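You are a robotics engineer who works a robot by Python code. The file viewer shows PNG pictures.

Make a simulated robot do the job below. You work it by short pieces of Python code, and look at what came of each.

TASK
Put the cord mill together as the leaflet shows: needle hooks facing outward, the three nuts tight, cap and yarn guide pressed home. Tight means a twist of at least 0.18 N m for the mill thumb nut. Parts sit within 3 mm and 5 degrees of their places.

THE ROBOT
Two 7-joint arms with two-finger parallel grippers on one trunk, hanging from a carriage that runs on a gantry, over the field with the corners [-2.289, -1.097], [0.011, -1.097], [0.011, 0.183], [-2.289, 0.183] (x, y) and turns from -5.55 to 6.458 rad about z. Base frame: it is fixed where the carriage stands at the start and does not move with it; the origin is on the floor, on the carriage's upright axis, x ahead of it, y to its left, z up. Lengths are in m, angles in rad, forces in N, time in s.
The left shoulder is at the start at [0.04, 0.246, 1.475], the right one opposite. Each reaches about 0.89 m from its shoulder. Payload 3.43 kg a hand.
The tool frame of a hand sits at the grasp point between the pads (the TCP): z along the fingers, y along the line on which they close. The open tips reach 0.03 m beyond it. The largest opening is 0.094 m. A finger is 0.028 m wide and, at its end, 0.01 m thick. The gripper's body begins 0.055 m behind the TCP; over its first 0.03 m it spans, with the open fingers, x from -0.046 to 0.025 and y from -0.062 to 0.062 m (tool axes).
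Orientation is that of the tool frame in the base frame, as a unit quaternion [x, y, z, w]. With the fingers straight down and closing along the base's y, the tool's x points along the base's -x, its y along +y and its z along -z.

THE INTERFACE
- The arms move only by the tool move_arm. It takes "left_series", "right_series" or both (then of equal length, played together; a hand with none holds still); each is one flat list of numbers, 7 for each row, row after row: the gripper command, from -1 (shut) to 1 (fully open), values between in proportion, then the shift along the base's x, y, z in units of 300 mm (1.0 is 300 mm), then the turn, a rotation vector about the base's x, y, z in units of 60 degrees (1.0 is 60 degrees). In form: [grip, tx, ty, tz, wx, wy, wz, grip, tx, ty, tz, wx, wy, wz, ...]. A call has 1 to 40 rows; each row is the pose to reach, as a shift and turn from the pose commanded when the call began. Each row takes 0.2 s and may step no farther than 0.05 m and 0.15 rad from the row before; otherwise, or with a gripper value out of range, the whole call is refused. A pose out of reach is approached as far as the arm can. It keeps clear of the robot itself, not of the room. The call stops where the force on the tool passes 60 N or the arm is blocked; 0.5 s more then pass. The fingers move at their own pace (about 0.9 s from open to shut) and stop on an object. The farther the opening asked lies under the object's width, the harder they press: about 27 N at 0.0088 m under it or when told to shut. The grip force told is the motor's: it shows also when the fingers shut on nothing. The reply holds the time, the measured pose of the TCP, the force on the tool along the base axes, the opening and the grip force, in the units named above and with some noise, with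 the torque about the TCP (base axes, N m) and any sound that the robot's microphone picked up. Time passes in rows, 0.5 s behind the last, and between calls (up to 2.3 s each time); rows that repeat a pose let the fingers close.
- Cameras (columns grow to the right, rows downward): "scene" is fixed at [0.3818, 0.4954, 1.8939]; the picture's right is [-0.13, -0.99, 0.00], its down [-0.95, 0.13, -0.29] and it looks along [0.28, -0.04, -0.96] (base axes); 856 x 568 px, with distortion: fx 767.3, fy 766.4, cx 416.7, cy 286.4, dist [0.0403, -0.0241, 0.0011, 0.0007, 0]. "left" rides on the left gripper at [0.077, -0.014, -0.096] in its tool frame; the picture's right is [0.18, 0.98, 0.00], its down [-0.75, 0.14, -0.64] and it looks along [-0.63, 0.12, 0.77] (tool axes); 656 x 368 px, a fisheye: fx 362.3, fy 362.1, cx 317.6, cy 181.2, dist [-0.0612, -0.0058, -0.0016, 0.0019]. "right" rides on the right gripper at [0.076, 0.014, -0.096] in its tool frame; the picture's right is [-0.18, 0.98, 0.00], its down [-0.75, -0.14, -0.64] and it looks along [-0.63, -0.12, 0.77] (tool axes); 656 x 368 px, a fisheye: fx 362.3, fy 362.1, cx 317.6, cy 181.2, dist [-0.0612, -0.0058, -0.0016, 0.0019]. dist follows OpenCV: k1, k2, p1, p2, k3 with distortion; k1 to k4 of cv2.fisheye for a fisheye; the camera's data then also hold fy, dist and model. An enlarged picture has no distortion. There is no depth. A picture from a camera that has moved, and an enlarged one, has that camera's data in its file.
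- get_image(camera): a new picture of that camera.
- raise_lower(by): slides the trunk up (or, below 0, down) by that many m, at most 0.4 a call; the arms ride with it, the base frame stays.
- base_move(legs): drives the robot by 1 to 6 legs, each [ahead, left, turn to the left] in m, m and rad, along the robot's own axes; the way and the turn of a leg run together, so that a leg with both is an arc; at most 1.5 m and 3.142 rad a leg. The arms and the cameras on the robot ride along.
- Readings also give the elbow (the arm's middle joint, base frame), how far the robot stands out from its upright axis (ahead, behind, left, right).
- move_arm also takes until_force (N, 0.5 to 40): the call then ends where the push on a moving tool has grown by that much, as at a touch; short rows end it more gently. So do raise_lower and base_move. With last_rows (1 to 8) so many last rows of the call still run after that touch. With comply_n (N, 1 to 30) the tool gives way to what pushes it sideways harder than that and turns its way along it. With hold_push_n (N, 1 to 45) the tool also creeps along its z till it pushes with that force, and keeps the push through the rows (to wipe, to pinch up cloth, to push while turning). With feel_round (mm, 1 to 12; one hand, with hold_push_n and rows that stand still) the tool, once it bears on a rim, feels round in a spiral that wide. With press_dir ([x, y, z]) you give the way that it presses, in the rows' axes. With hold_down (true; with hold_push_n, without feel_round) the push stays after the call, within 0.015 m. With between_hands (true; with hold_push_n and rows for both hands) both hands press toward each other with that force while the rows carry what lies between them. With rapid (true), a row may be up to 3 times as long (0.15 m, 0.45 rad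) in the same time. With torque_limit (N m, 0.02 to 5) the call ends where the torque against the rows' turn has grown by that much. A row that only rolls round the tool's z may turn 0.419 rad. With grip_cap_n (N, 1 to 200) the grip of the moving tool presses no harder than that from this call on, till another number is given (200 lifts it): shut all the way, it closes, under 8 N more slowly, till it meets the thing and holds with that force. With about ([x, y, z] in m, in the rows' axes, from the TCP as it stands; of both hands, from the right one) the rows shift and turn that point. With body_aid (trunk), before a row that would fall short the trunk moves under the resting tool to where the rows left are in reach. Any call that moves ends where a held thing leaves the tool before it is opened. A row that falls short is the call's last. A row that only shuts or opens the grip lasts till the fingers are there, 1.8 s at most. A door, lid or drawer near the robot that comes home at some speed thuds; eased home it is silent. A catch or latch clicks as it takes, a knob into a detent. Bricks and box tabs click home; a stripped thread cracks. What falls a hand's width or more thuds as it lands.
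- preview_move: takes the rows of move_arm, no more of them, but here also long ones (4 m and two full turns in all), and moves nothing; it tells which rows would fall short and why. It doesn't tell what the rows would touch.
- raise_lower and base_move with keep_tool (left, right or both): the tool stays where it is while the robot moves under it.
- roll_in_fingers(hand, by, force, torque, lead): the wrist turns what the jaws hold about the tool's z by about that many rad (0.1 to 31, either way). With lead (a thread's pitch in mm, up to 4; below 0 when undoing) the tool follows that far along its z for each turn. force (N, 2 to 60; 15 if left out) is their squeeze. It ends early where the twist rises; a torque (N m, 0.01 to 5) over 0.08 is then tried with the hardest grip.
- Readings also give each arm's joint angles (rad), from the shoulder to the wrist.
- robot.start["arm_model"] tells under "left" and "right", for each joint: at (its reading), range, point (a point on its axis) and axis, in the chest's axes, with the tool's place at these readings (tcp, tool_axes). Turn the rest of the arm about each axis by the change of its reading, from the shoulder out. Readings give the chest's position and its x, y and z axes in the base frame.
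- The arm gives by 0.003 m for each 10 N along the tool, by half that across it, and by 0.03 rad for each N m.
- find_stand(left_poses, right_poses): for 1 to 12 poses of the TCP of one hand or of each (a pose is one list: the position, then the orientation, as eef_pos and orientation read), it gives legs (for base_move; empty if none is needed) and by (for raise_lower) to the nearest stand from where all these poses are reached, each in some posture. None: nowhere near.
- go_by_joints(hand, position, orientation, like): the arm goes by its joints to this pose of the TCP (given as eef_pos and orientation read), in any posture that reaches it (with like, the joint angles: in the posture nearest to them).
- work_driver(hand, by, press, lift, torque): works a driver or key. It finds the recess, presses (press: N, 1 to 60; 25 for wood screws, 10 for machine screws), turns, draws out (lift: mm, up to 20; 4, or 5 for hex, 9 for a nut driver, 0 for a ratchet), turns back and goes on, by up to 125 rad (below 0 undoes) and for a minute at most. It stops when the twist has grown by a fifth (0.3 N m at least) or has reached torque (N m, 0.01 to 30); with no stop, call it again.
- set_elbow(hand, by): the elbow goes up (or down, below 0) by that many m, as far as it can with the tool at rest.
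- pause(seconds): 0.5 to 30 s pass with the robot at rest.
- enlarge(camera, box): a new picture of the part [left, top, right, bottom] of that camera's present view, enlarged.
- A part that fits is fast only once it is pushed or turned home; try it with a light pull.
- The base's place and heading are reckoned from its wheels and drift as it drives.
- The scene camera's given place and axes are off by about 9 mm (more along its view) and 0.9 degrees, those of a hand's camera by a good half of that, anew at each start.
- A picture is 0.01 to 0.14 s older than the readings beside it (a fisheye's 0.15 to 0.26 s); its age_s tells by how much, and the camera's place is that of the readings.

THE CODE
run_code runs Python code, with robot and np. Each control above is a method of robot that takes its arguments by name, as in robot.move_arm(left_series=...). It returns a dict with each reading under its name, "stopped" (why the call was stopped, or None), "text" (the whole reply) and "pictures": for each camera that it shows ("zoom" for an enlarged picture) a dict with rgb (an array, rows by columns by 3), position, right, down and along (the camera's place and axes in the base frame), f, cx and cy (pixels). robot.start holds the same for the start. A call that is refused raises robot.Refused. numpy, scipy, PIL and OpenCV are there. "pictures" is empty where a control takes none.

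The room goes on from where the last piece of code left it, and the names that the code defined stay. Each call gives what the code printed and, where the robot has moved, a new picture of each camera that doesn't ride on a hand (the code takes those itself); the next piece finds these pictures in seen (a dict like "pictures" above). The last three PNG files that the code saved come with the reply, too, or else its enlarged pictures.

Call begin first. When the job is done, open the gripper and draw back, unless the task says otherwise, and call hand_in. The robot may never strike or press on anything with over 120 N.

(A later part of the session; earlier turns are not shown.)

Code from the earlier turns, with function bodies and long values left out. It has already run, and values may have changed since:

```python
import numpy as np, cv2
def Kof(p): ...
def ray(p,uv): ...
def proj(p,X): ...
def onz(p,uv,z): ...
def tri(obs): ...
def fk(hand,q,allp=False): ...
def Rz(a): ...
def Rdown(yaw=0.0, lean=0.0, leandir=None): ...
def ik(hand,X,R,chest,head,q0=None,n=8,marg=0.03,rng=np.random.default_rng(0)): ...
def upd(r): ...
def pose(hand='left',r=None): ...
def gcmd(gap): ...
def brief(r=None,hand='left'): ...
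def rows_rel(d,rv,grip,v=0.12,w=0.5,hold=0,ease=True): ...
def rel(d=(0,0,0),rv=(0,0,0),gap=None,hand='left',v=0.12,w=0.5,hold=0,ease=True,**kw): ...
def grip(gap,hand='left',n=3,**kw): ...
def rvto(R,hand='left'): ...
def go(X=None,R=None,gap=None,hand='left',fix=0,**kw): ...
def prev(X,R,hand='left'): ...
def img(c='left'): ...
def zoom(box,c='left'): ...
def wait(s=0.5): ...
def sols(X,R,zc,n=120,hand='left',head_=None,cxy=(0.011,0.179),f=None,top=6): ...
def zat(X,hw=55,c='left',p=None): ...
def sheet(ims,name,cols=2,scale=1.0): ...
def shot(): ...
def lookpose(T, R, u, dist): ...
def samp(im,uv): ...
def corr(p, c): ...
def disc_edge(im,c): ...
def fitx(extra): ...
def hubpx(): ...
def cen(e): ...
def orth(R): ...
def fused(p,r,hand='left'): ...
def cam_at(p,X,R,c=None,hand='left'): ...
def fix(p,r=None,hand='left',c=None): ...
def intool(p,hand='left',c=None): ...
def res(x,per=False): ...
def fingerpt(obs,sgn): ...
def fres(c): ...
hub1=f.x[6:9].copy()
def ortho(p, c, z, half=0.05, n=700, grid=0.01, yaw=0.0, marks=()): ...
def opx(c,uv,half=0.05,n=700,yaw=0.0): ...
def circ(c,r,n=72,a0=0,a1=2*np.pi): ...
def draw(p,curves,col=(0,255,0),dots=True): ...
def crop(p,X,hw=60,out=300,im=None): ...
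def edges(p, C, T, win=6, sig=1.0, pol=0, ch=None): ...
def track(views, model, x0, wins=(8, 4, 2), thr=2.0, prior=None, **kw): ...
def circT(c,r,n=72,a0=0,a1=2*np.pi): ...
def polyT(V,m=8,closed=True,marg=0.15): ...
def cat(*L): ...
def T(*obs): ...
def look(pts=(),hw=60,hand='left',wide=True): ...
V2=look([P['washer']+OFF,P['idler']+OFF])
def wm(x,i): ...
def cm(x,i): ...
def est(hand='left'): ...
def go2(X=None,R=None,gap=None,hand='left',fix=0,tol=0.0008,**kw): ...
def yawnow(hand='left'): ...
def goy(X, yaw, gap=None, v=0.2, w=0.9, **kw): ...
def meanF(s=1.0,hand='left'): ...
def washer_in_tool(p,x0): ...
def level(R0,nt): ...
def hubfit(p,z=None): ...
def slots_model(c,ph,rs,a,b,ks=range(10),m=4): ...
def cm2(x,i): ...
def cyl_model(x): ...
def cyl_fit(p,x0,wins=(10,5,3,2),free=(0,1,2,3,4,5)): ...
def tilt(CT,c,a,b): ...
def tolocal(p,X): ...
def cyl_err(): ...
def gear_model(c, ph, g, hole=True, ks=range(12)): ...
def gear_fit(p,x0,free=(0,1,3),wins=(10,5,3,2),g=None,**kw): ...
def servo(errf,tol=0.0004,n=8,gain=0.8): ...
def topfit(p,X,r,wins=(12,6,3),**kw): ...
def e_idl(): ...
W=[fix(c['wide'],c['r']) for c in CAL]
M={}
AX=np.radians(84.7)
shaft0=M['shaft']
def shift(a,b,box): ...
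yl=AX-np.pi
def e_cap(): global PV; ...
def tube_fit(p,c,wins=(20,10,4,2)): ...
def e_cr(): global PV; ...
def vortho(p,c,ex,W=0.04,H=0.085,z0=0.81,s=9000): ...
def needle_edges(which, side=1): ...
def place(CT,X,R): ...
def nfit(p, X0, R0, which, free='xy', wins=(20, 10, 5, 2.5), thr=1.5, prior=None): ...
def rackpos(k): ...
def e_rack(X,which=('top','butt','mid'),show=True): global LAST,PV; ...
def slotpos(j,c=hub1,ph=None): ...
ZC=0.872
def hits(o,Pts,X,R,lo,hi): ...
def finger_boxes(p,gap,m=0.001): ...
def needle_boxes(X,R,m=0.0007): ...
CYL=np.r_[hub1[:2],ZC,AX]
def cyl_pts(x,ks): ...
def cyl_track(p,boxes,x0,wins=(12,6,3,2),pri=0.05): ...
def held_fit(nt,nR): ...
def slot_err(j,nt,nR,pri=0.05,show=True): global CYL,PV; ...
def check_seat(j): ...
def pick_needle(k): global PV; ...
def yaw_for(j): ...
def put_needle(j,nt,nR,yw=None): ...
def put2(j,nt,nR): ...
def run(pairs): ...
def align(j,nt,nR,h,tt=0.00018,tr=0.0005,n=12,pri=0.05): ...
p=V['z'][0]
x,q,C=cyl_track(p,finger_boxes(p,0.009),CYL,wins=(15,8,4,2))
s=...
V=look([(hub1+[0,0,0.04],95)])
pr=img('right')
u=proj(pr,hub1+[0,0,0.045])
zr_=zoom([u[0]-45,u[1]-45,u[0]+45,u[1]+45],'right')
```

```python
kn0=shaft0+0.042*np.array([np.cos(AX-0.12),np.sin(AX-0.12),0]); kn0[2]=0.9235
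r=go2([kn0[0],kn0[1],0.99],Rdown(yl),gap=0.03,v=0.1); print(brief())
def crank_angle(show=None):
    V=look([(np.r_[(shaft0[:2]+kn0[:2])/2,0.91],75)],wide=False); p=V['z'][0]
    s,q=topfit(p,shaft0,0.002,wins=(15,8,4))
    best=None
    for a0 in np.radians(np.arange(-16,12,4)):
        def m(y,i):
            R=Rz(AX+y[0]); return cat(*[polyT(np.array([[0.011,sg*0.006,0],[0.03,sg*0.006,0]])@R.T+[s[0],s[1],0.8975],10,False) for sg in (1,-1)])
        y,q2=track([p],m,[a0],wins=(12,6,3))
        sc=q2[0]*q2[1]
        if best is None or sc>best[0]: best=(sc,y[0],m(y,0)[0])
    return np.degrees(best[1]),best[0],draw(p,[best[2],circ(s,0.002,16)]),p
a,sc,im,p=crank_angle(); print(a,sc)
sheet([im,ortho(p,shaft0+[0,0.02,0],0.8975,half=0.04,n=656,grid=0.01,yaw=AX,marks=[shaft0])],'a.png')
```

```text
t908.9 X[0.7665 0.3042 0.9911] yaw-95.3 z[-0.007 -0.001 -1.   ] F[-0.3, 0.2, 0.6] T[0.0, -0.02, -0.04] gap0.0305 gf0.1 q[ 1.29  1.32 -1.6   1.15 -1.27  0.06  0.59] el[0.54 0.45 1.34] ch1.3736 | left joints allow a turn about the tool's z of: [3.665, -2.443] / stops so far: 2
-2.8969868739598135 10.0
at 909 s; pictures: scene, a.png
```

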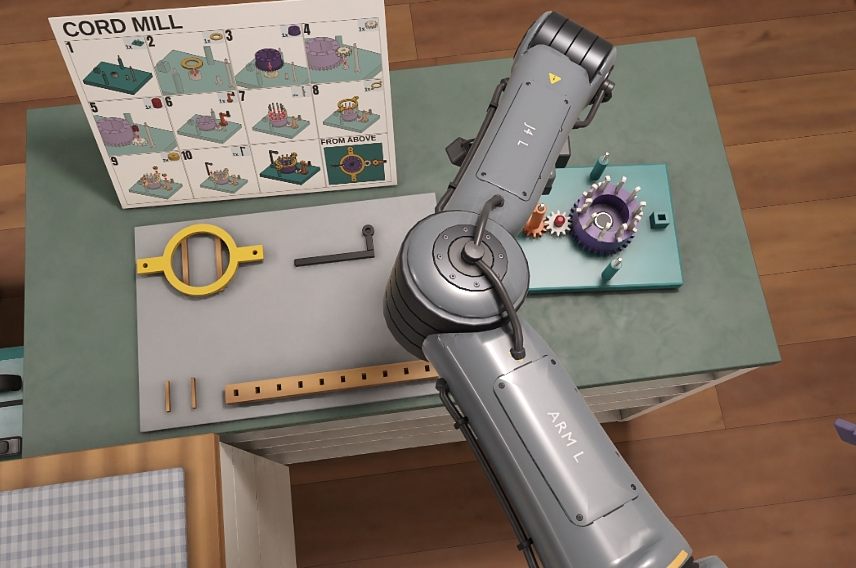

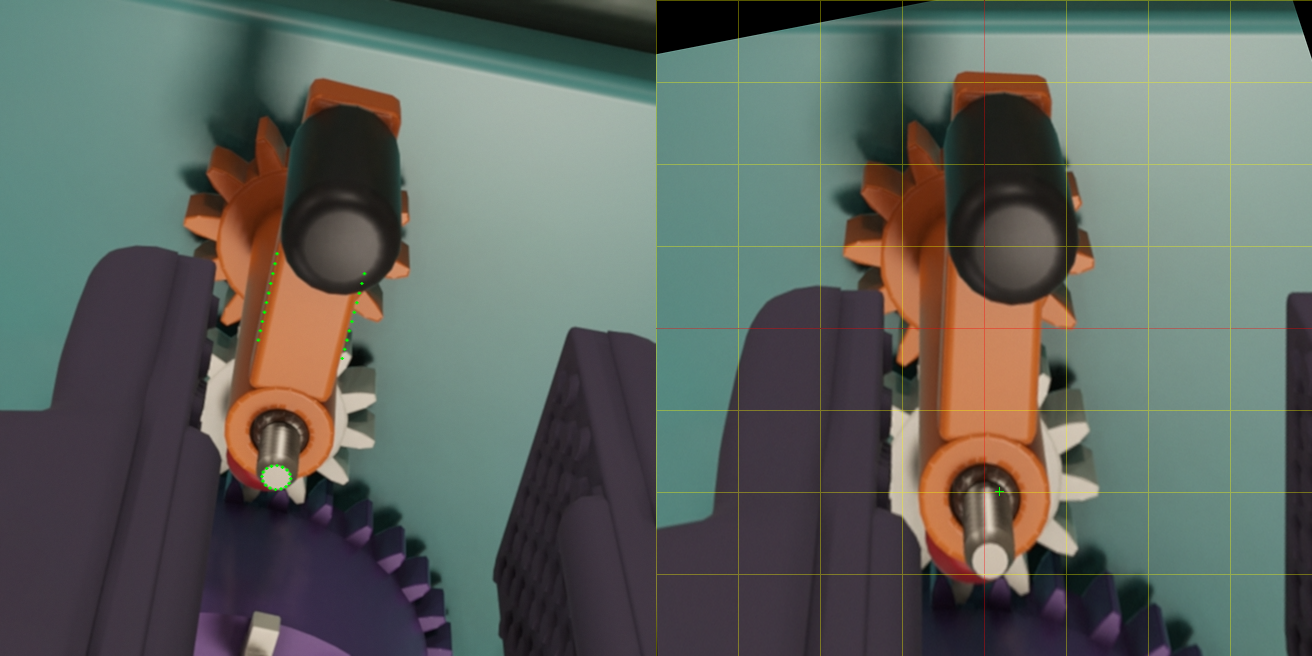

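```python
s,q=topfit(p,shaft0,0.002,wins=(15,8,4)); print(s)
def knob(deg,s=s): return s[:2]+0.042*np.array([np.cos(AX+np.radians(deg)),np.sin(AX+np.radians(deg))])
k=knob(-2.4); e=np.r_[k,0]-p['X']; r=rel([e[0],e[1],-0.025],gap=0.024,hold=1); print(brief())
r=upd(robot.raise_lower(by=0.936-est()[0][2],until_force=3)); print(brief())
if not r['stopped']:
    r=grip(0.0155,n=3); print(brief())
    tg=np.array([-np.sin(AX),np.cos(AX),0])
    r=rel(tg*0.0121,v=0.01,until_force=6); print(brief())
    r=rel(-tg*0.0115,v=0.01,until_force=6); print(brief())
    r=grip(0.03,n=3)
    r=upd(robot.raise_lower(by=0.055))
    a,sc,im,p=crank_angle(); print(a,sc)
    r=go2([0.755,0.2,1.0],Rdown(yl),gap=0.094); V=look([(hub1+[0,0.02,0.03],100)],wide=False); p2=V['z'][0]
    ms=[np.r_[hub1[:2]+0.047*np.array([np.cos(AX+j*np.pi/5),np.sin(AX+j*np.pi/5)]),0] for j in range(10)]
    sheet([ortho(p,shaft0+[0,0.02,0],0.8975,half=0.04,n=656,grid=0.01,yaw=AX,marks=[shaft0]),ortho(p2,hub1,0.8765,half=0.06,n=656,grid=0.01,yaw=AX,marks=ms)],'a.png')
```

```text
[0.757  0.262  0.9095]
t910.6 X[0.7646 0.3039 0.9671] yaw-95.3 z[-0.007  0.002 -1.   ] F[0.2, 0.4, -0.3] T[-0.01, 0.01, 0.05] gap0.0244 gf0.1 q[ 1.24  1.3  -1.61  1.13 -1.21  0.07  0.6 ] el[0.53 0.44 1.33] ch1.3736 | left joints allow a turn about the tool's z of: [3.665, -2.443] / stops so far: 2
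t913.3 X[0.7631 0.3042 0.9358] yaw-95.3 z[-0.008  0.    -1.   ] F[0.4, 0.3, 0.3] T[0.0, 0.0, -0.01] gap0.0244 gf0.0 q[ 1.26  1.3  -1.65  1.14 -1.2   0.08  0.61] el[0.53 0.44 1.3 ] ch1.3428 | stops so far: 2
t914.6 X[0.763  0.3042 0.9358] yaw-95.3 z[-0.008  0.    -1.   ] F[1.3, -0.4, 0.5] T[0.0, -0.01, 0.0] gap0.0157 gf0.1 q[ 1.26  1.3  -1.65  1.14 -1.2   0.08  0.61] el[0.53 0.44 1.3 ] ch1.3428 | left joints allow a turn about the tool's z of: [3.665, -2.443] / stops so far: 2
t916.2 X[0.751  0.3054 0.9356] yaw-95.3 z[-0.004 -0.001 -1.   ] F[0.1, -0.1, 1.5] T[0.01, -0.02, -0.03] gap0.0157 gf0.1 q[ 1.25  1.34 -1.64  1.22 -1.19  0.06  0.65] el[0.53 0.45 1.31] ch1.3428 | left joints allow a turn about the tool's z of: [3.665, -2.443] / stops so far: 2
t917.8 X[0.7633 0.3047 0.9344] yaw-95.3 z[-0.007 -0.001 -1.   ] F[-0.3, 0.3, 0.7] T[0.02, 0.01, 0.02] gap0.0157 gf0.1 q[ 1.26  1.3  -1.64  1.14 -1.2   0.08  0.61] el[0.53 0.44 1.3 ] ch1.3428 | left joints allow a turn about the tool's z of: [3.665, -2.443] / stops so far: 2
-1.267903732661639 9.0
at 923 s; pictures: scene, a.png
```

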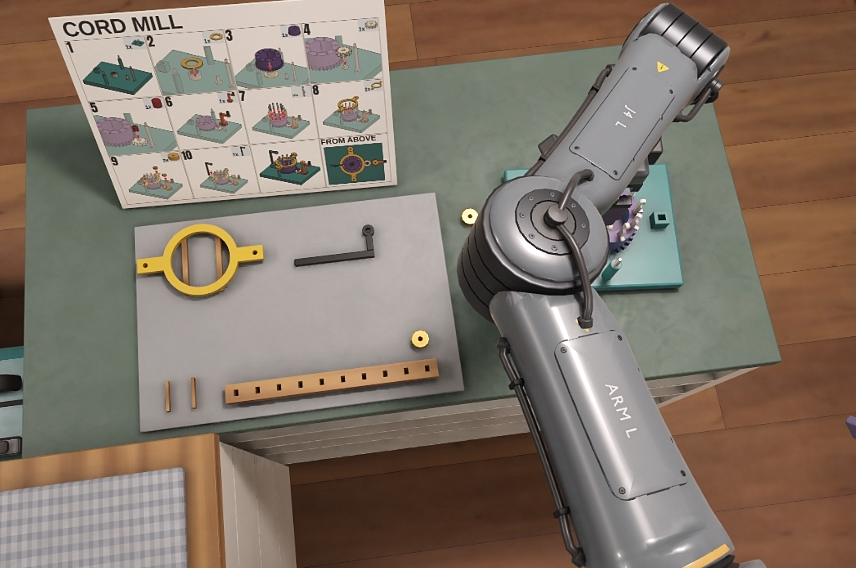

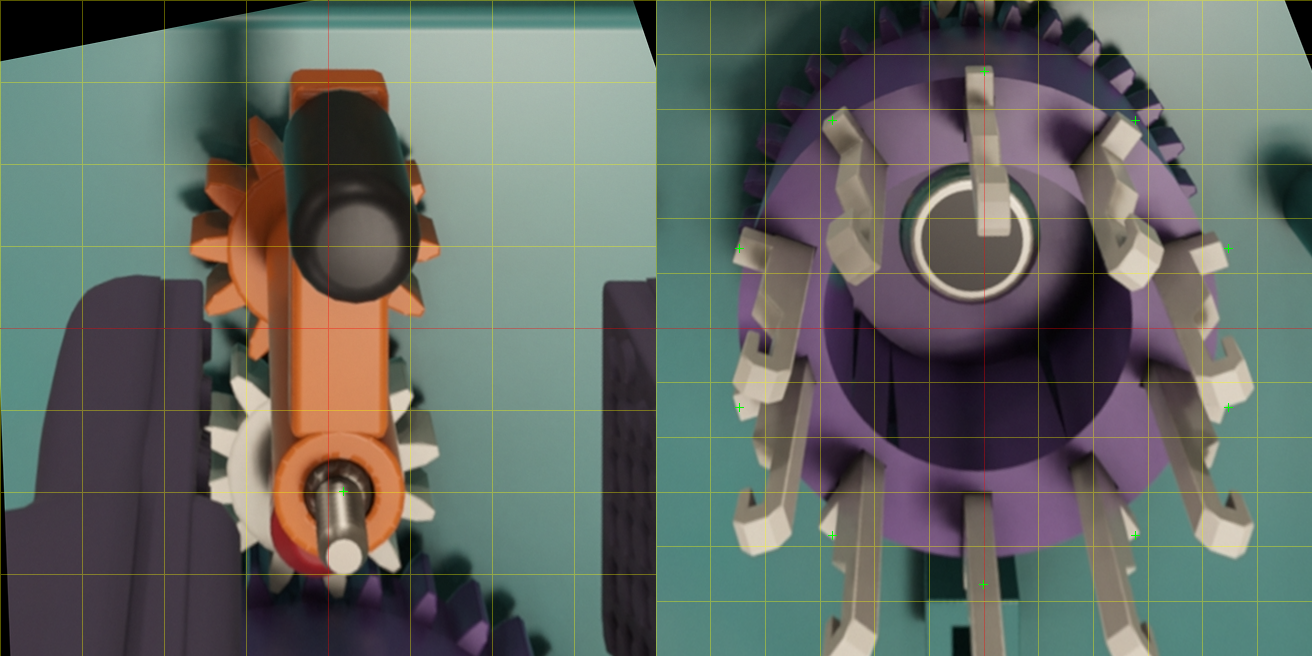

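```python
CYL[3]=AX
rg0=np.array([0.768,0.757,0.822])
r=goy([0.68,0.45,0.99],-2.4); r=goy([0.70,0.62,0.98],-np.pi); print(brief())
r=upd(robot.raise_lower(by=1.24-r['chest position'][2],keep_tool='left')); print(brief())
r=goy([0.755,0.67,0.95],-1.5*np.pi,v=0.12); print(brief())
G1=look([(rg0-[0,0.02,0],120),(rg0-[0,0.08,0],45)])
sheet([G1['w'],G1['z'][0],G1['z'][1],V2['w']],'a.png')
```

```text
t926.7 X[0.7    0.6196 0.9794] yaw-179.9 z[-0.006 -0.    -1.   ] F[-0.9, 0.6, 1.3] T[0.0, -0.02, -0.01] gap0.0939 gf0.2 q[ 0.91  1.74 -1.77  1.11 -0.81  0.44 -1.2 ] el[0.46 0.56 1.4 ] ch1.3912 | left joints allow a turn about the tool's z of: [1.92, -4.712] / stops so far: 2
t929.6 X[0.7001 0.6193 0.9797] yaw-179.8 z[-0.004  0.002 -1.   ] F[-1.1, -0.5, 0.0] T[-0.01, 0.02, 0.03] gap0.0939 gf0.2 q[ 0.84  1.96 -1.31  1.21 -1.26  0.39 -1.37] el[0.42 0.58 1.31] ch1.2391 | stops so far: 2
t933.4 X[0.7554 0.6699 0.9502] yaw90.0 z[ 0.    -0.006 -1.   ] F[1.0, -0.2, -0.6] T[0.01, 0.02, -0.01] gap0.0939 gf0.2 q[-0.15  1.84 -1.    0.84 -0.66  0.91 -2.7 ] el[0.49 0.51 1.3 ] ch1.2406 | left joints allow a turn about the tool's z of: [1.745, -6.283] / stops so far: 2
at 934 s; pictures: scene, a.png
```

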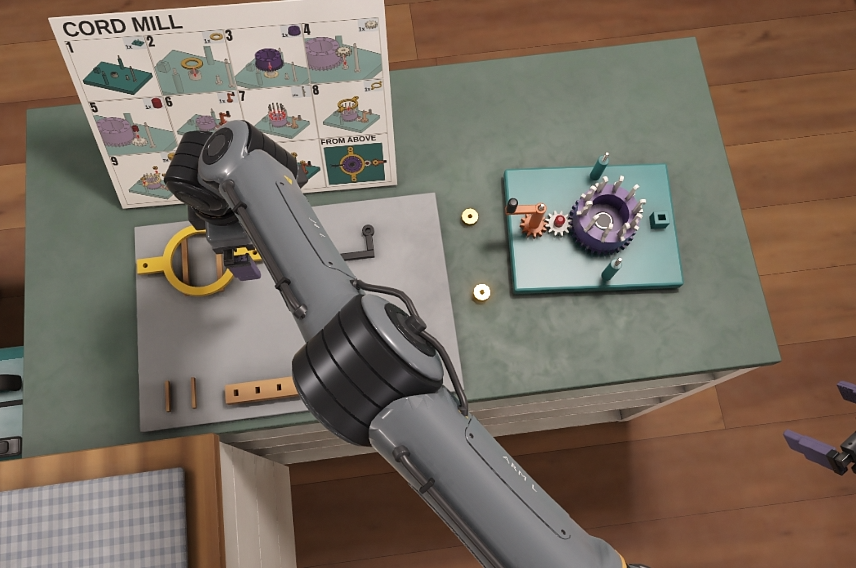

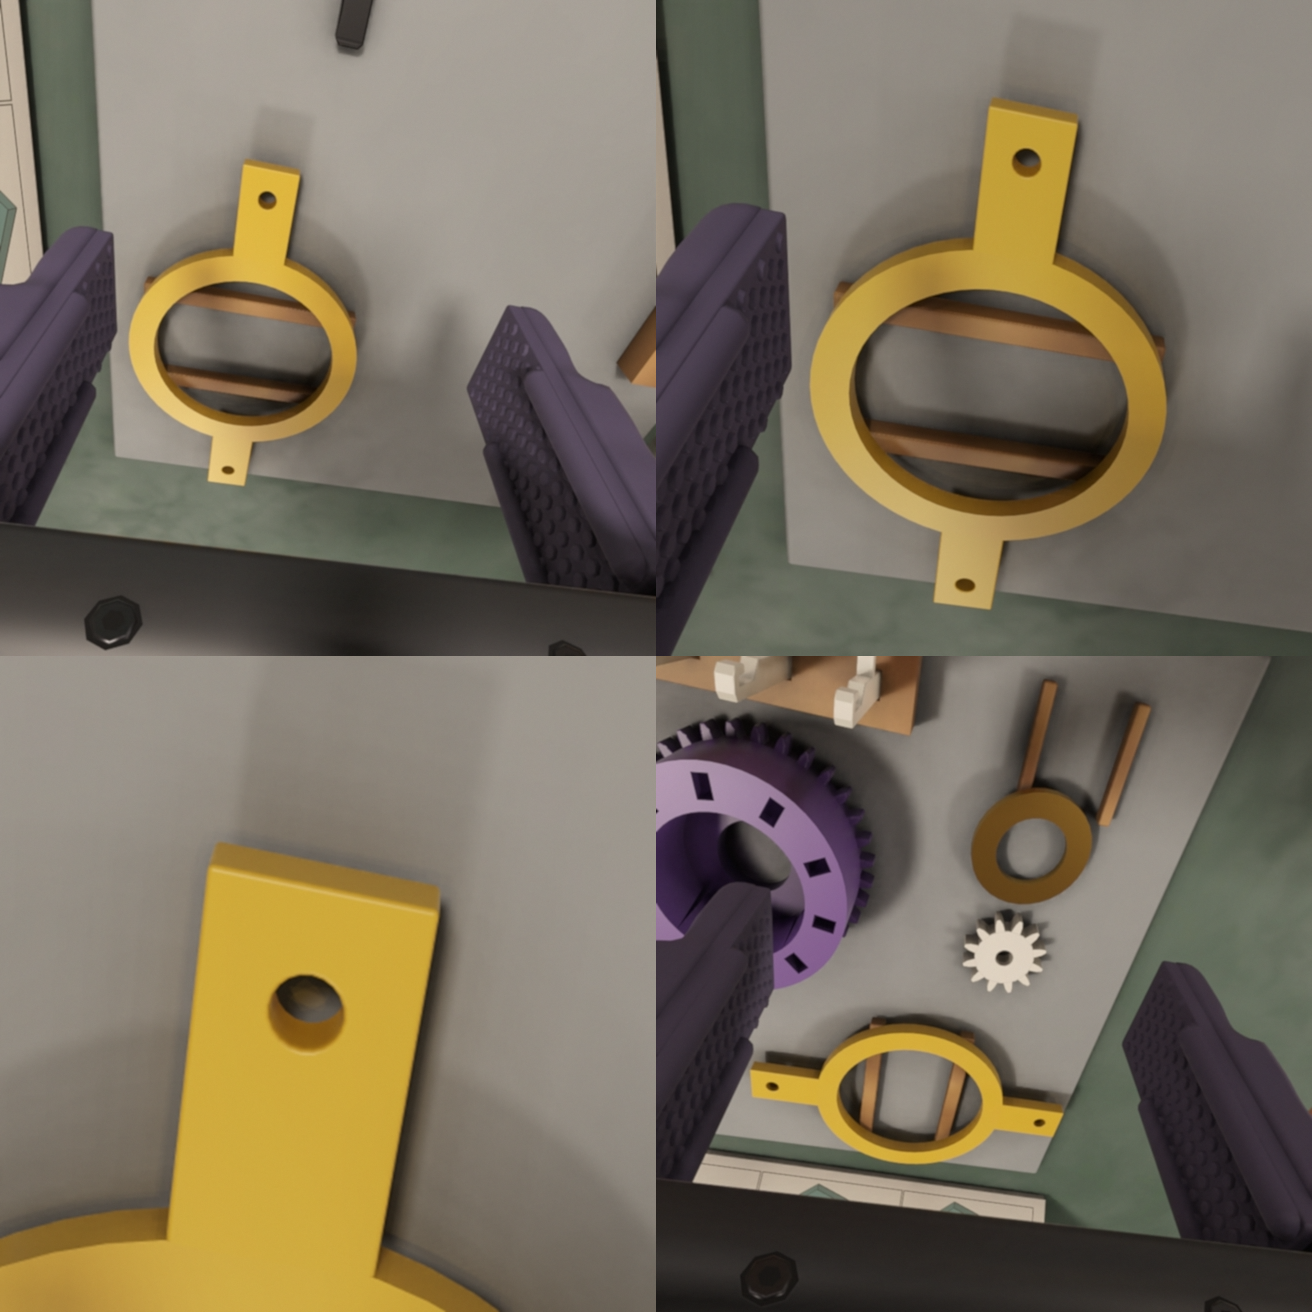

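```python
p=G1['z'][0]
h1,e=tri([(p,(1026-656,162)),(V2['w'],(772-656,430))]); h2,e2=tri([(p,(965-656,585)),(V2['w'],(1039-656,466))]); print(h1,h2,e,e2,np.linalg.norm(h1-h2))
src = r'''
def ring_model(c,an,g,parts='iohHtT'):
    # an: azimuth of the gripped tab; g: r_in,r_out,hole r,tab half width,tab end
    L=[]; z=np.zeros(3)
    if 'i' in parts: L.append(circT(z,g[0],90))
    if 'o' in parts: L+=[circT(z,g[1],40,0.3,np.pi-0.25),circT(z,g[1],40,np.pi+0.3,2*np.pi-0.25)]
    for s,kh,kt in ((1,'h','t'),(-1,'H','T')):
        if kh in parts: L.append(circT([s*0.08,0,0],g[2],24))
        if kt in parts: L.append(polyT([[s*(g[1]+0.002),g[3],0],[s*g[4],g[3],0],[s*g[4],-g[3],0],[s*(g[1]+0.002),-g[3],0]],10,False,0.1))
    return place(cat(*L),np.array(c),Rz(an))
'''
open('h19.py','w').write(src); exec(src)
c=(h1+h2)/2; an=np.arctan2(*(h1-h2)[[1,0]])
x,q=track([p,G1['z'][1]],lambda y,i:ring_model(y[:3],y[3],y[4:]),np.r_[c,an,0.043,0.055,0.0035,0.010,0.091],wins=(14,8,4,2)); print(x,q,np.degrees(x[3])); RG=x
pz=G1['z'][1]; d=ray(pz,(325,867-656)); endp=x[:3]+x[8]*np.array([np.cos(x[3]),np.sin(x[3]),0]); t=((endp-pz['position'])[:2]@[np.cos(x[3]),np.sin(x[3])])/(d[:2]@[np.cos(x[3]),np.sin(x[3])]); print('underside z',(pz['position']+d*t)[2])
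sheet([draw(v,[ring_model(x[:3],x[3],x[4:])[0]],col=(255,0,0)) for v in G1['z']],'a.png')
w=W[0]; print('post top z',[track([W[i]],lambda y,j:circT([*M['postF'][:2],y[0]],0.008,24),[0.878],wins=(8,4,2))[0] for i in (0,1,2,4,10,11,14)])
```

```text
[0.7709 0.6773 0.8227] [0.7714 0.8376 0.8234] [0.5, 0.5] [0.6, 0.6] 0.16033856740832897
[ 0.7714  0.7573  0.8243 -1.5758  0.0432  0.055   0.0037  0.0109  0.0918] (337, 0.9940652818991098, 0.24784986791717373) -90.28827802510408
underside z 0.8177852148373055
post top z [array([0.8783]), array([0.8788]), array([0.8791]), array([0.8783]), array([0.8783]), array([0.8788]), array([0.8789])]
at 934 s; pictures: a.png
```

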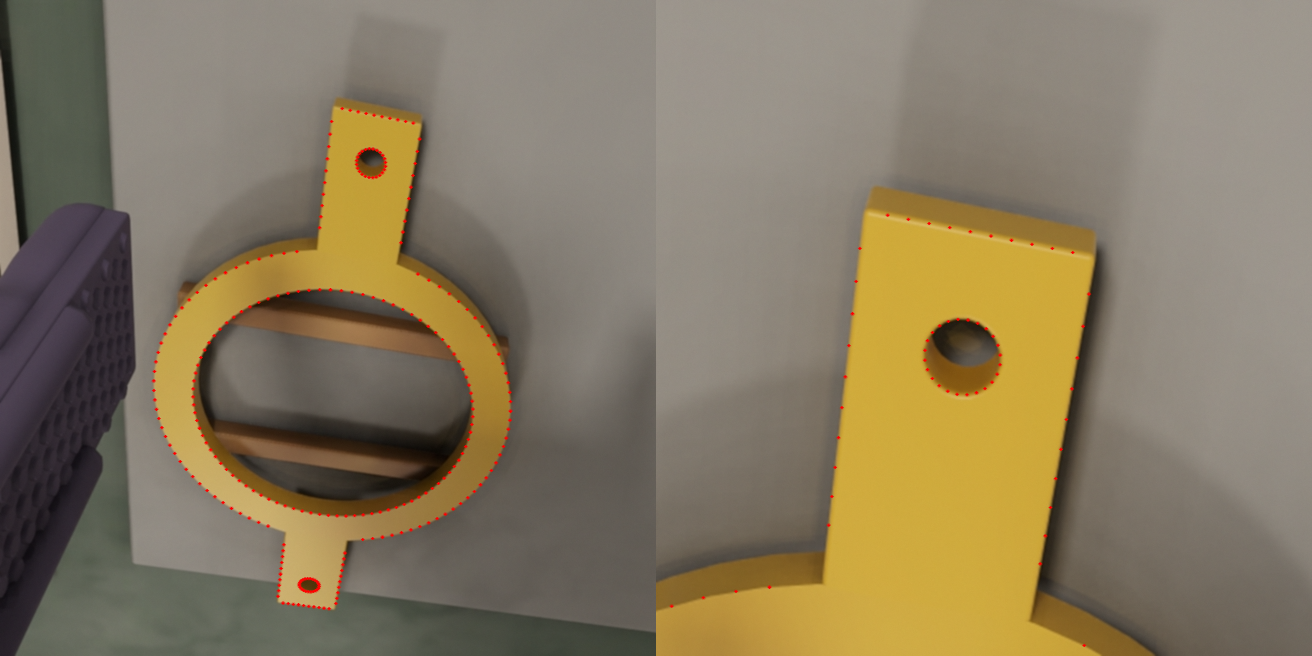

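```python
an=RG[3]; ut=np.array([np.cos(an),np.sin(an),0]); Xg=RG[:3]+0.073*ut; yp=an-np.pi
r=upd(robot.raise_lower(by=-0.04,keep_tool='left'))
r=go2([Xg[0],Xg[1],0.872],Rdown(yp),gap=0.036,v=0.08,fix=2); print(brief())
def ring_fit(p,x0,parts,boxes=(),free=(0,1,3),wins=(12,6,3,2)):
    x0=np.array(x0,float); free=list(free)
    def full(y):
        x=x0.copy(); x[free]=y; return x
    def mm(x): return tilt(ring_model(x[:3],x[3],RG[4:],parts),x[:3],x[4],x[5])
    C,_=mm(x0); vis=np.ones(len(C),bool)
    for b in boxes: vis&=~hits(p['position'],C,*b)
    def m(y,i):
        C,T=mm(full(y)); return C[vis],T[vis]
    y,q=track([p],m,x0[free],wins=wins); return full(y),q,m(y,0)[0]
V=look(); p=V['w']; x,q,C=ring_fit(p,np.r_[RG[:4],0,0],'ioht',finger_boxes(p,0.036)); t=tolocal(p,x[:3]+0.073*np.array([np.cos(x[3]),np.sin(x[3]),0])); print(x,q,t,np.degrees(x[3]-np.arctan2(p['R'][1,0],p['R'][0,0])))
ims=[draw(p,[C],col=(255,0,0))]
if q[0]>80 and abs(t[1])<0.0015:
    r=upd(robot.raise_lower(by=0.8425-p['X'][2],until_force=4)); print(brief())
    V=look(); p=V['w']; x,q,C=ring_fit(p,np.r_[x[:4],0,0],'ioht',finger_boxes(p,0.036)); print(x,q,tolocal(p,x[:3])); rg_t=tolocal(p,x[:3])
    r=grip(0.0,n=4); print(brief())
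    r=upd(robot.raise_lower(by=0.03)); print(brief()); print(meanF())
    V=look(); p=V['w']; x,q,C=ring_fit(p,np.r_[p['X']+p['R']@rg_t,x[3],0,0],'ioht',finger_boxes(p,0.021),free=range(6)); print(x,q,tolocal(p,x[:3]),p['R'][:,2]); ims.append(draw(p,[C],col=(255,0,0)))
sheet(ims,'a.png')
```

```text
t938.5 X[0.7699 0.684  0.8708] yaw89.5 z[ 0.001  0.001 -1.   ] F[0.2, -0.3, -0.7] T[-0.01, 0.01, -0.02] gap0.0359 gf0.0 q[-0.66  1.75 -0.71  0.68 -0.37  1.   -2.49] el[0.5  0.51 1.22] ch1.2012 | left joints allow a turn about the tool's z of: [1.396, -5.76] / stops so far: 2
[ 0.7723  0.7564  0.8243 -1.579   0.      0.    ] (75, 1.0, 0.2281067099547683) [ 0.0006 -0.0015  0.0469] 0.09622166384025899
at 939 s; pictures: scene, a.png
```

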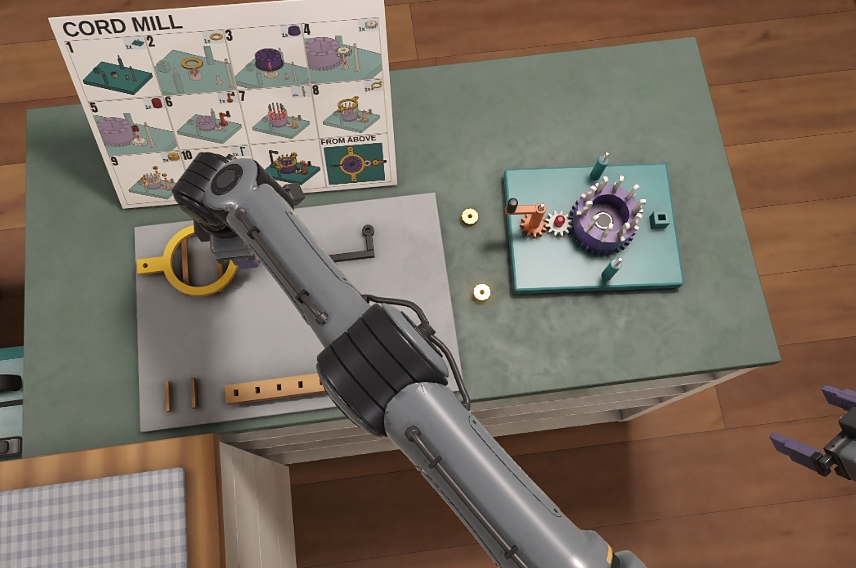

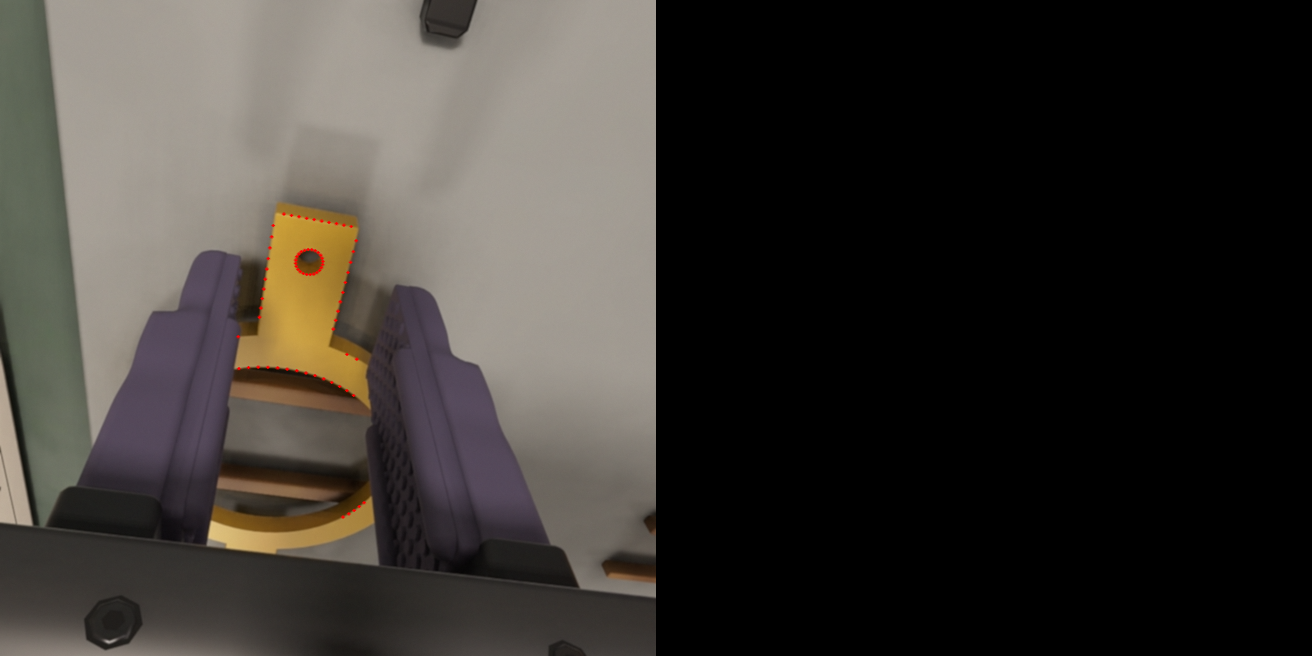

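```python
for i in range(3):
    e=p['R']@np.array([t[0],t[1],0]); r=rel([e[0]*0.8,e[1]*0.8,0],hold=1)
    V=look(); p=V['w']; x,q,C=ring_fit(p,np.r_[x[:4],0,0],'ioht',finger_boxes(p,0.036)); t=tolocal(p,x[:3]+0.073*np.array([np.cos(x[3]),np.sin(x[3]),0])); print(t,q)
    if abs(t[1])<0.0007: break
r=upd(robot.raise_lower(by=0.8425-p['X'][2],until_force=4)); print(brief())
V=look(); p=V['w']; x,q,C=ring_fit(p,np.r_[x[:4],0,0],'ioht',finger_boxes(p,0.036)); print(x,q,tolocal(p,x[:3])); rg_t=tolocal(p,x[:3]); ims=[draw(p,[C],col=(255,0,0))]
r=grip(0.0,n=4); print(brief())
r=upd(robot.raise_lower(by=0.03)); print(brief()); print(meanF())
V=look(); p=V['w']; x,q,C=ring_fit(p,np.r_[p['X']+p['R']@rg_t,x[3],0,0],'ioht',finger_boxes(p,0.021),free=range(6)); print(x,q,tolocal(p,x[:3]),p['R'][:,2]); ims.append(draw(p,[C],col=(255,0,0)))
sheet(ims,'a.png')
```

```text
[ 0.0005 -0.0003  0.047 ] (76, 1.0, 0.21926227171756668)
t942.6 X[0.7702 0.6844 0.8422] yaw89.4 z[ 0.001  0.001 -1.   ] F[0.7, -0.2, -0.8] T[0.03, 0.02, -0.02] gap0.0359 gf0.2 q[-0.66  1.75 -0.71  0.67 -0.36  1.01 -2.48] el[0.5  0.51 1.19] ch1.1707 | stops so far: 2
[ 0.7718  0.7571  0.8243 -1.5705  0.      0.    ] (70, 0.7, 0.291226692150803) [-0.0718  0.0003  0.0176]
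t944.5 X[0.7699 0.6845 0.8419] yaw89.5 z[ 0.001  0.001 -1.   ] F[-0.2, 0.0, 0.0] T[0.01, -0.02, -0.03] gap0.021 gf27.6 q[-0.66  1.75 -0.71  0.68 -0.36  1.01 -2.48] el[0.5  0.51 1.19] ch1.1707 | left joints allow a turn about the tool's z of: [1.396, -5.76] / stops so far: 2
t945.6 X[0.77   0.6834 0.873 ] yaw89.4 z[ 0.001  0.001 -1.   ] F[-0.1, -0.2, -0.7] T[-0.02, -0.01, -0.01] gap0.021 gf26.9 q[-0.64  1.75 -0.73  0.68 -0.37  1.01 -2.48] el[0.5  0.5  1.22] ch1.1986 | stops so far: 2
(array([ 0.5, -0.2, -0.5]), array([-0.01, -0.02, -0.01]))
[ 0.7718  0.7551  0.8546 -1.5737 -0.011   0.0252] (36, 0.9444444444444444, 0.1757342768618023) [-0.0719  0.0001  0.0186] [ 0.0003  0.0014 -1.    ]
at 947 s; pictures: scene, a.png
```

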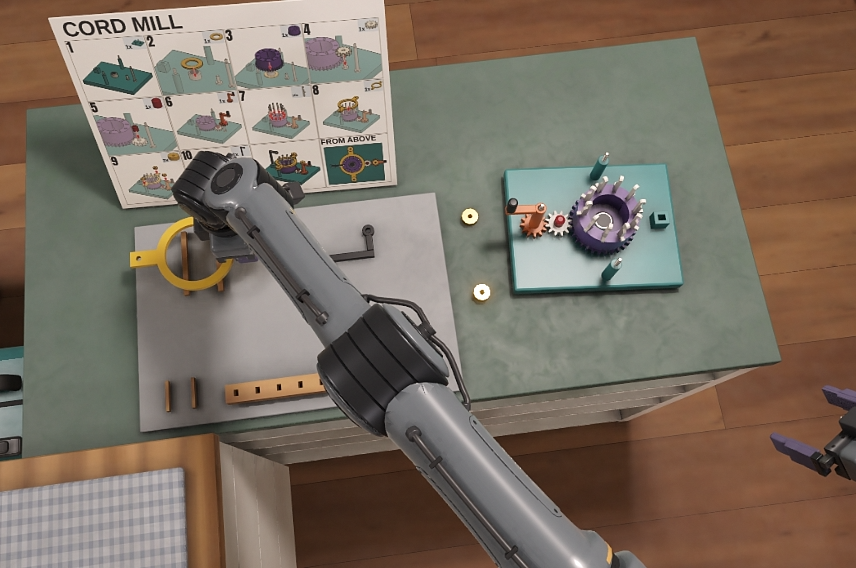

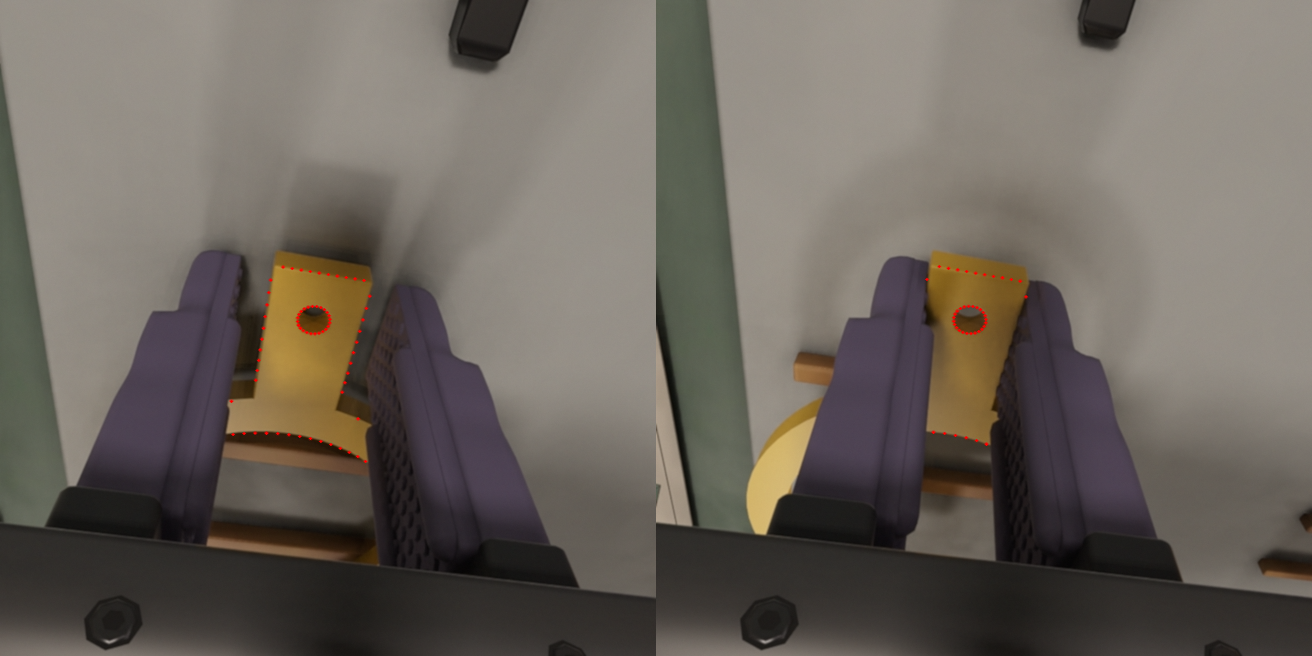

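```python
r=upd(robot.raise_lower(by=0.13)); print(brief())
r=goy([0.70,0.62,1.0],np.radians(-240),v=0.1,w=0.5); print(brief())
r=upd(robot.set_elbow(hand='left',by=-0.09)); print(brief())
if r['left_joint angles'][0]<0.9: r=upd(robot.set_elbow(hand='left',by=-0.03)); print(brief())
PAZ=AX-np.pi/2; yr=PAZ-np.pi
r=goy([0.76,0.40,1.0],np.radians(-200),v=0.1,w=0.5); print(brief())
Xh=hub1+0.072*np.array([np.cos(PAZ),np.sin(PAZ),0])
r=goy([Xh[0],Xh[1],1.0],yr,v=0.1,w=0.5); print(brief())
r=goy([Xh[0],Xh[1],0.955],yr,v=0.05,w=0.5,fix=1); print(brief())
def side(X,h=60):
    pr=img('right'); u=proj(pr,X); return zoom([u[0]-h,u[1]-h,u[0]+h,u[1]+h],'right')
def up(p): return np.ascontiguousarray(p['rgb'][::-1,::-1])
V=look([(M['postF'],50)]); zs=side(hub1+[0,0,0.06],65)
sheet([V['w'],V['z'][0],up(zs)],'a.png',cols=3)
```

```text
t949.2 X[0.7707 0.6838 1.0012] yaw89.5 z[ 0.001  0.001 -1.   ] F[-0.1, 0.1, -0.4] T[-0.01, -0.01, -0.02] gap0.021 gf27.0 q[-0.66  1.75 -0.7   0.67 -0.38  1.01 -2.5 ] el[0.5  0.5  1.35] ch1.33 | stops so far: 2
t950.9 X[0.6992 0.6216 1.0023] yaw120.3 z[ 0.001  0.002 -1.   ] F[-0.3, -0.8, 0.0] T[-0.01, 0.03, -0.02] gap0.021 gf27.3 q[ 0.25  1.95 -1.31  1.3  -0.61  0.6  -2.04] el[0.45 0.54 1.43] ch1.3315 | left joints allow a turn about the tool's z of: [2.094, -5.585] / stops so far: 2
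t953.2 X[0.6997 0.6213 1.0019] yaw120.0 z[ 0.003  0.001 -1.   ] F[-0.3, 0.3, 0.1] T[-0.01, -0.03, -0.01] gap0.021 gf26.4 q[ 1.33  1.87 -1.71  1.11 -1.26  0.22 -2.5 ] el[0.42 0.59 1.34] ch1.3313 | stops so far: 2
t956.0 X[0.7586 0.3994 0.9999] yaw160.0 z[ 0.004 -0.003 -1.   ] F[-0.1, 0.2, -0.9] T[-0.03, -0.06, 0.02] gap0.021 gf26.9 q[ 1.32  1.54 -1.53  1.23 -1.36  0.06 -1.38] el[0.5  0.51 1.32] ch1.3312 | left joints allow a turn about the tool's z of: [1.571, -4.363] / stops so far: 2
t959.1 X[0.8243 0.153  1.0006] yaw174.8 z[-0.002  0.    -1.   ] F[-0.2, 0.1, -0.3] T[0.0, -0.05, 0.02] gap0.021 gf26.9 q[ 1.56  0.76 -2.03  0.53 -1.32  0.39 -1.  ] el[0.55 0.26 1.31] ch1.3297 | left joints allow a turn about the tool's z of: [2.269, -4.363] / stops so far: 2
t961.0 X[0.8207 0.1536 0.9554] yaw174.7 z[-0.002  0.    -1.   ] F[0.5, 0.2, -0.2] T[-0.02, -0.04, 0.0] gap0.021 gf27.0 q[ 1.47  0.73 -2.02  0.48 -1.24  0.42 -0.98] el[0.56 0.25 1.29] ch1.3297 | left joints allow a turn about the tool's z of: [2.443, -4.189] / stops so far: 2
at 961 s; pictures: scene, a.png
```

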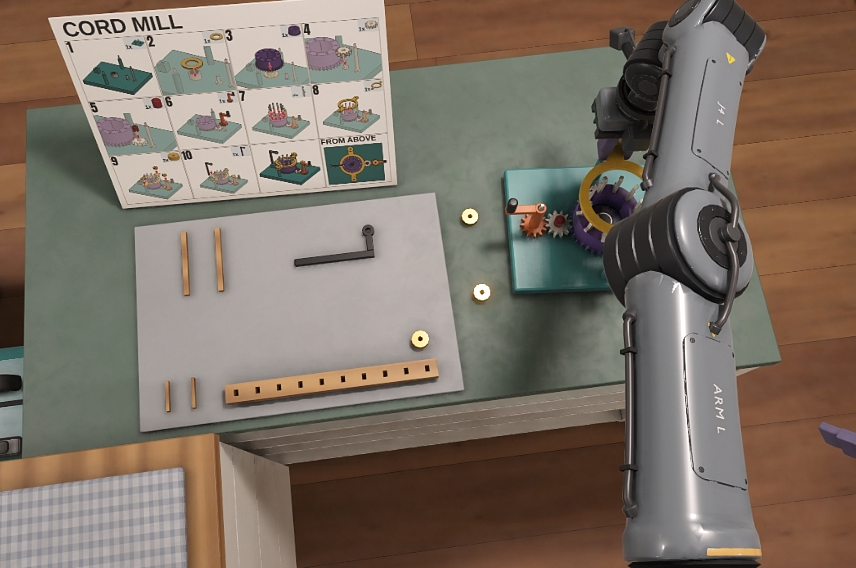

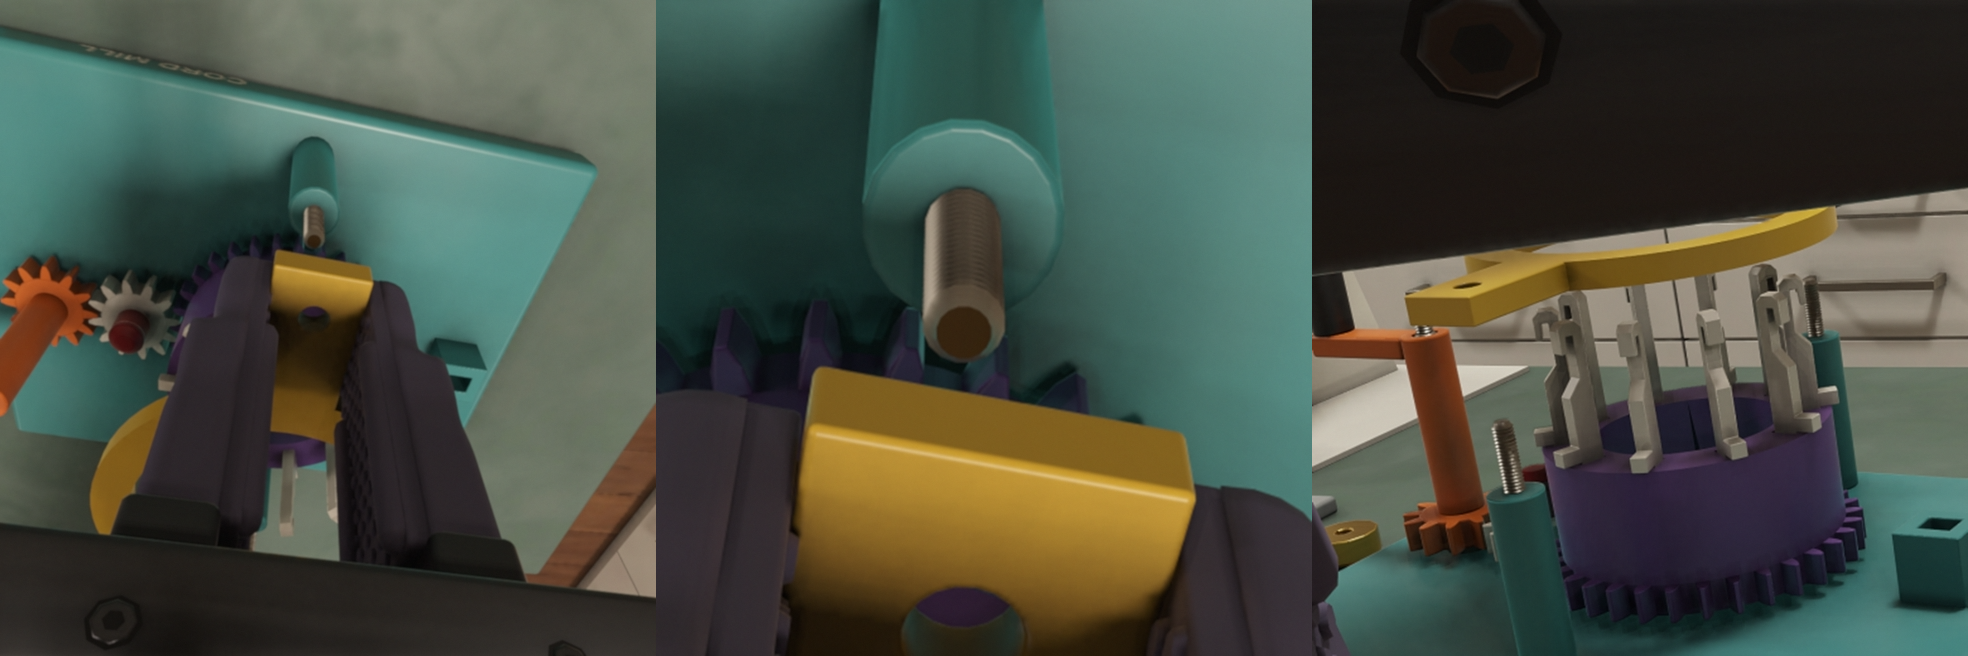

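```python
r=go(None,Rdown(0.55,0.72,0.55),hand='right'); print(brief(hand='right'))
def ring_state(verbose=True):
    global PV
    V=look([(M['postF'],40),(est()[0]+est()[1]@[0.006,0,0.0177],60)]); ps,ph_=V['z']; pw=V['w']
    st,q1=topfit(ps,M['postF'],0.002,wins=(20,10,4))
    a0=np.arctan2(ph_['R'][1,0],ph_['R'][0,0]); c0=ph_['X']+ph_['R']@rg_t
    x,q2,C=ring_fit(ph_,np.r_[c0,a0,0,0],'ht',finger_boxes(ph_,0.021),wins=(15,8,4,2))
    hole=x[:3]+0.08*np.array([np.cos(x[3]),np.sin(x[3]),0])
    # free hole from the side camera
    zs=side(M['postN']+[0,0,0.012],32); PV=[draw(ps,[circ(st,0.002,16)]),draw(ph_,[C],col=(255,0,0)),zs]
    if verbose: print('stud',st,q1[:2],'hole',hole,q2[:2],'err',((st-hole)[:2]*1000).round(2),'yaw err %.4f'%(PAZ-x[3]),'tool yaw err %.4f'%(PAZ-a0))
    return st,hole,x,zs
st,hole,x,zs=ring_state(); sheet(PV,'a.png',cols=3)
```

```text
t962.3 X[ 0.419  -0.0701  0.9729] yaw31.7 z[ 0.564  0.347 -0.749] F[-1.2, 0.4, -0.2] T[0.0, 0.02, 0.01] gap0.0939 gf0.0 q[ 1.    0.26 -1.32  1.57 -0.9  -0.33  1.1 ] el[ 0.   -0.27  1.15] ch1.3297 | right joints allow a turn about the tool's z of: [2.443, -4.887] / stops so far: 2
stud [0.83   0.1543 0.8986] (34, 0.7941176470588235) hole [0.8294 0.1546 0.9383] (26, 0.8076923076923077) err [ 0.62 -0.23] yaw err 0.0055 tool yaw err -0.0014
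at 963 s; pictures: scene, a.png
```

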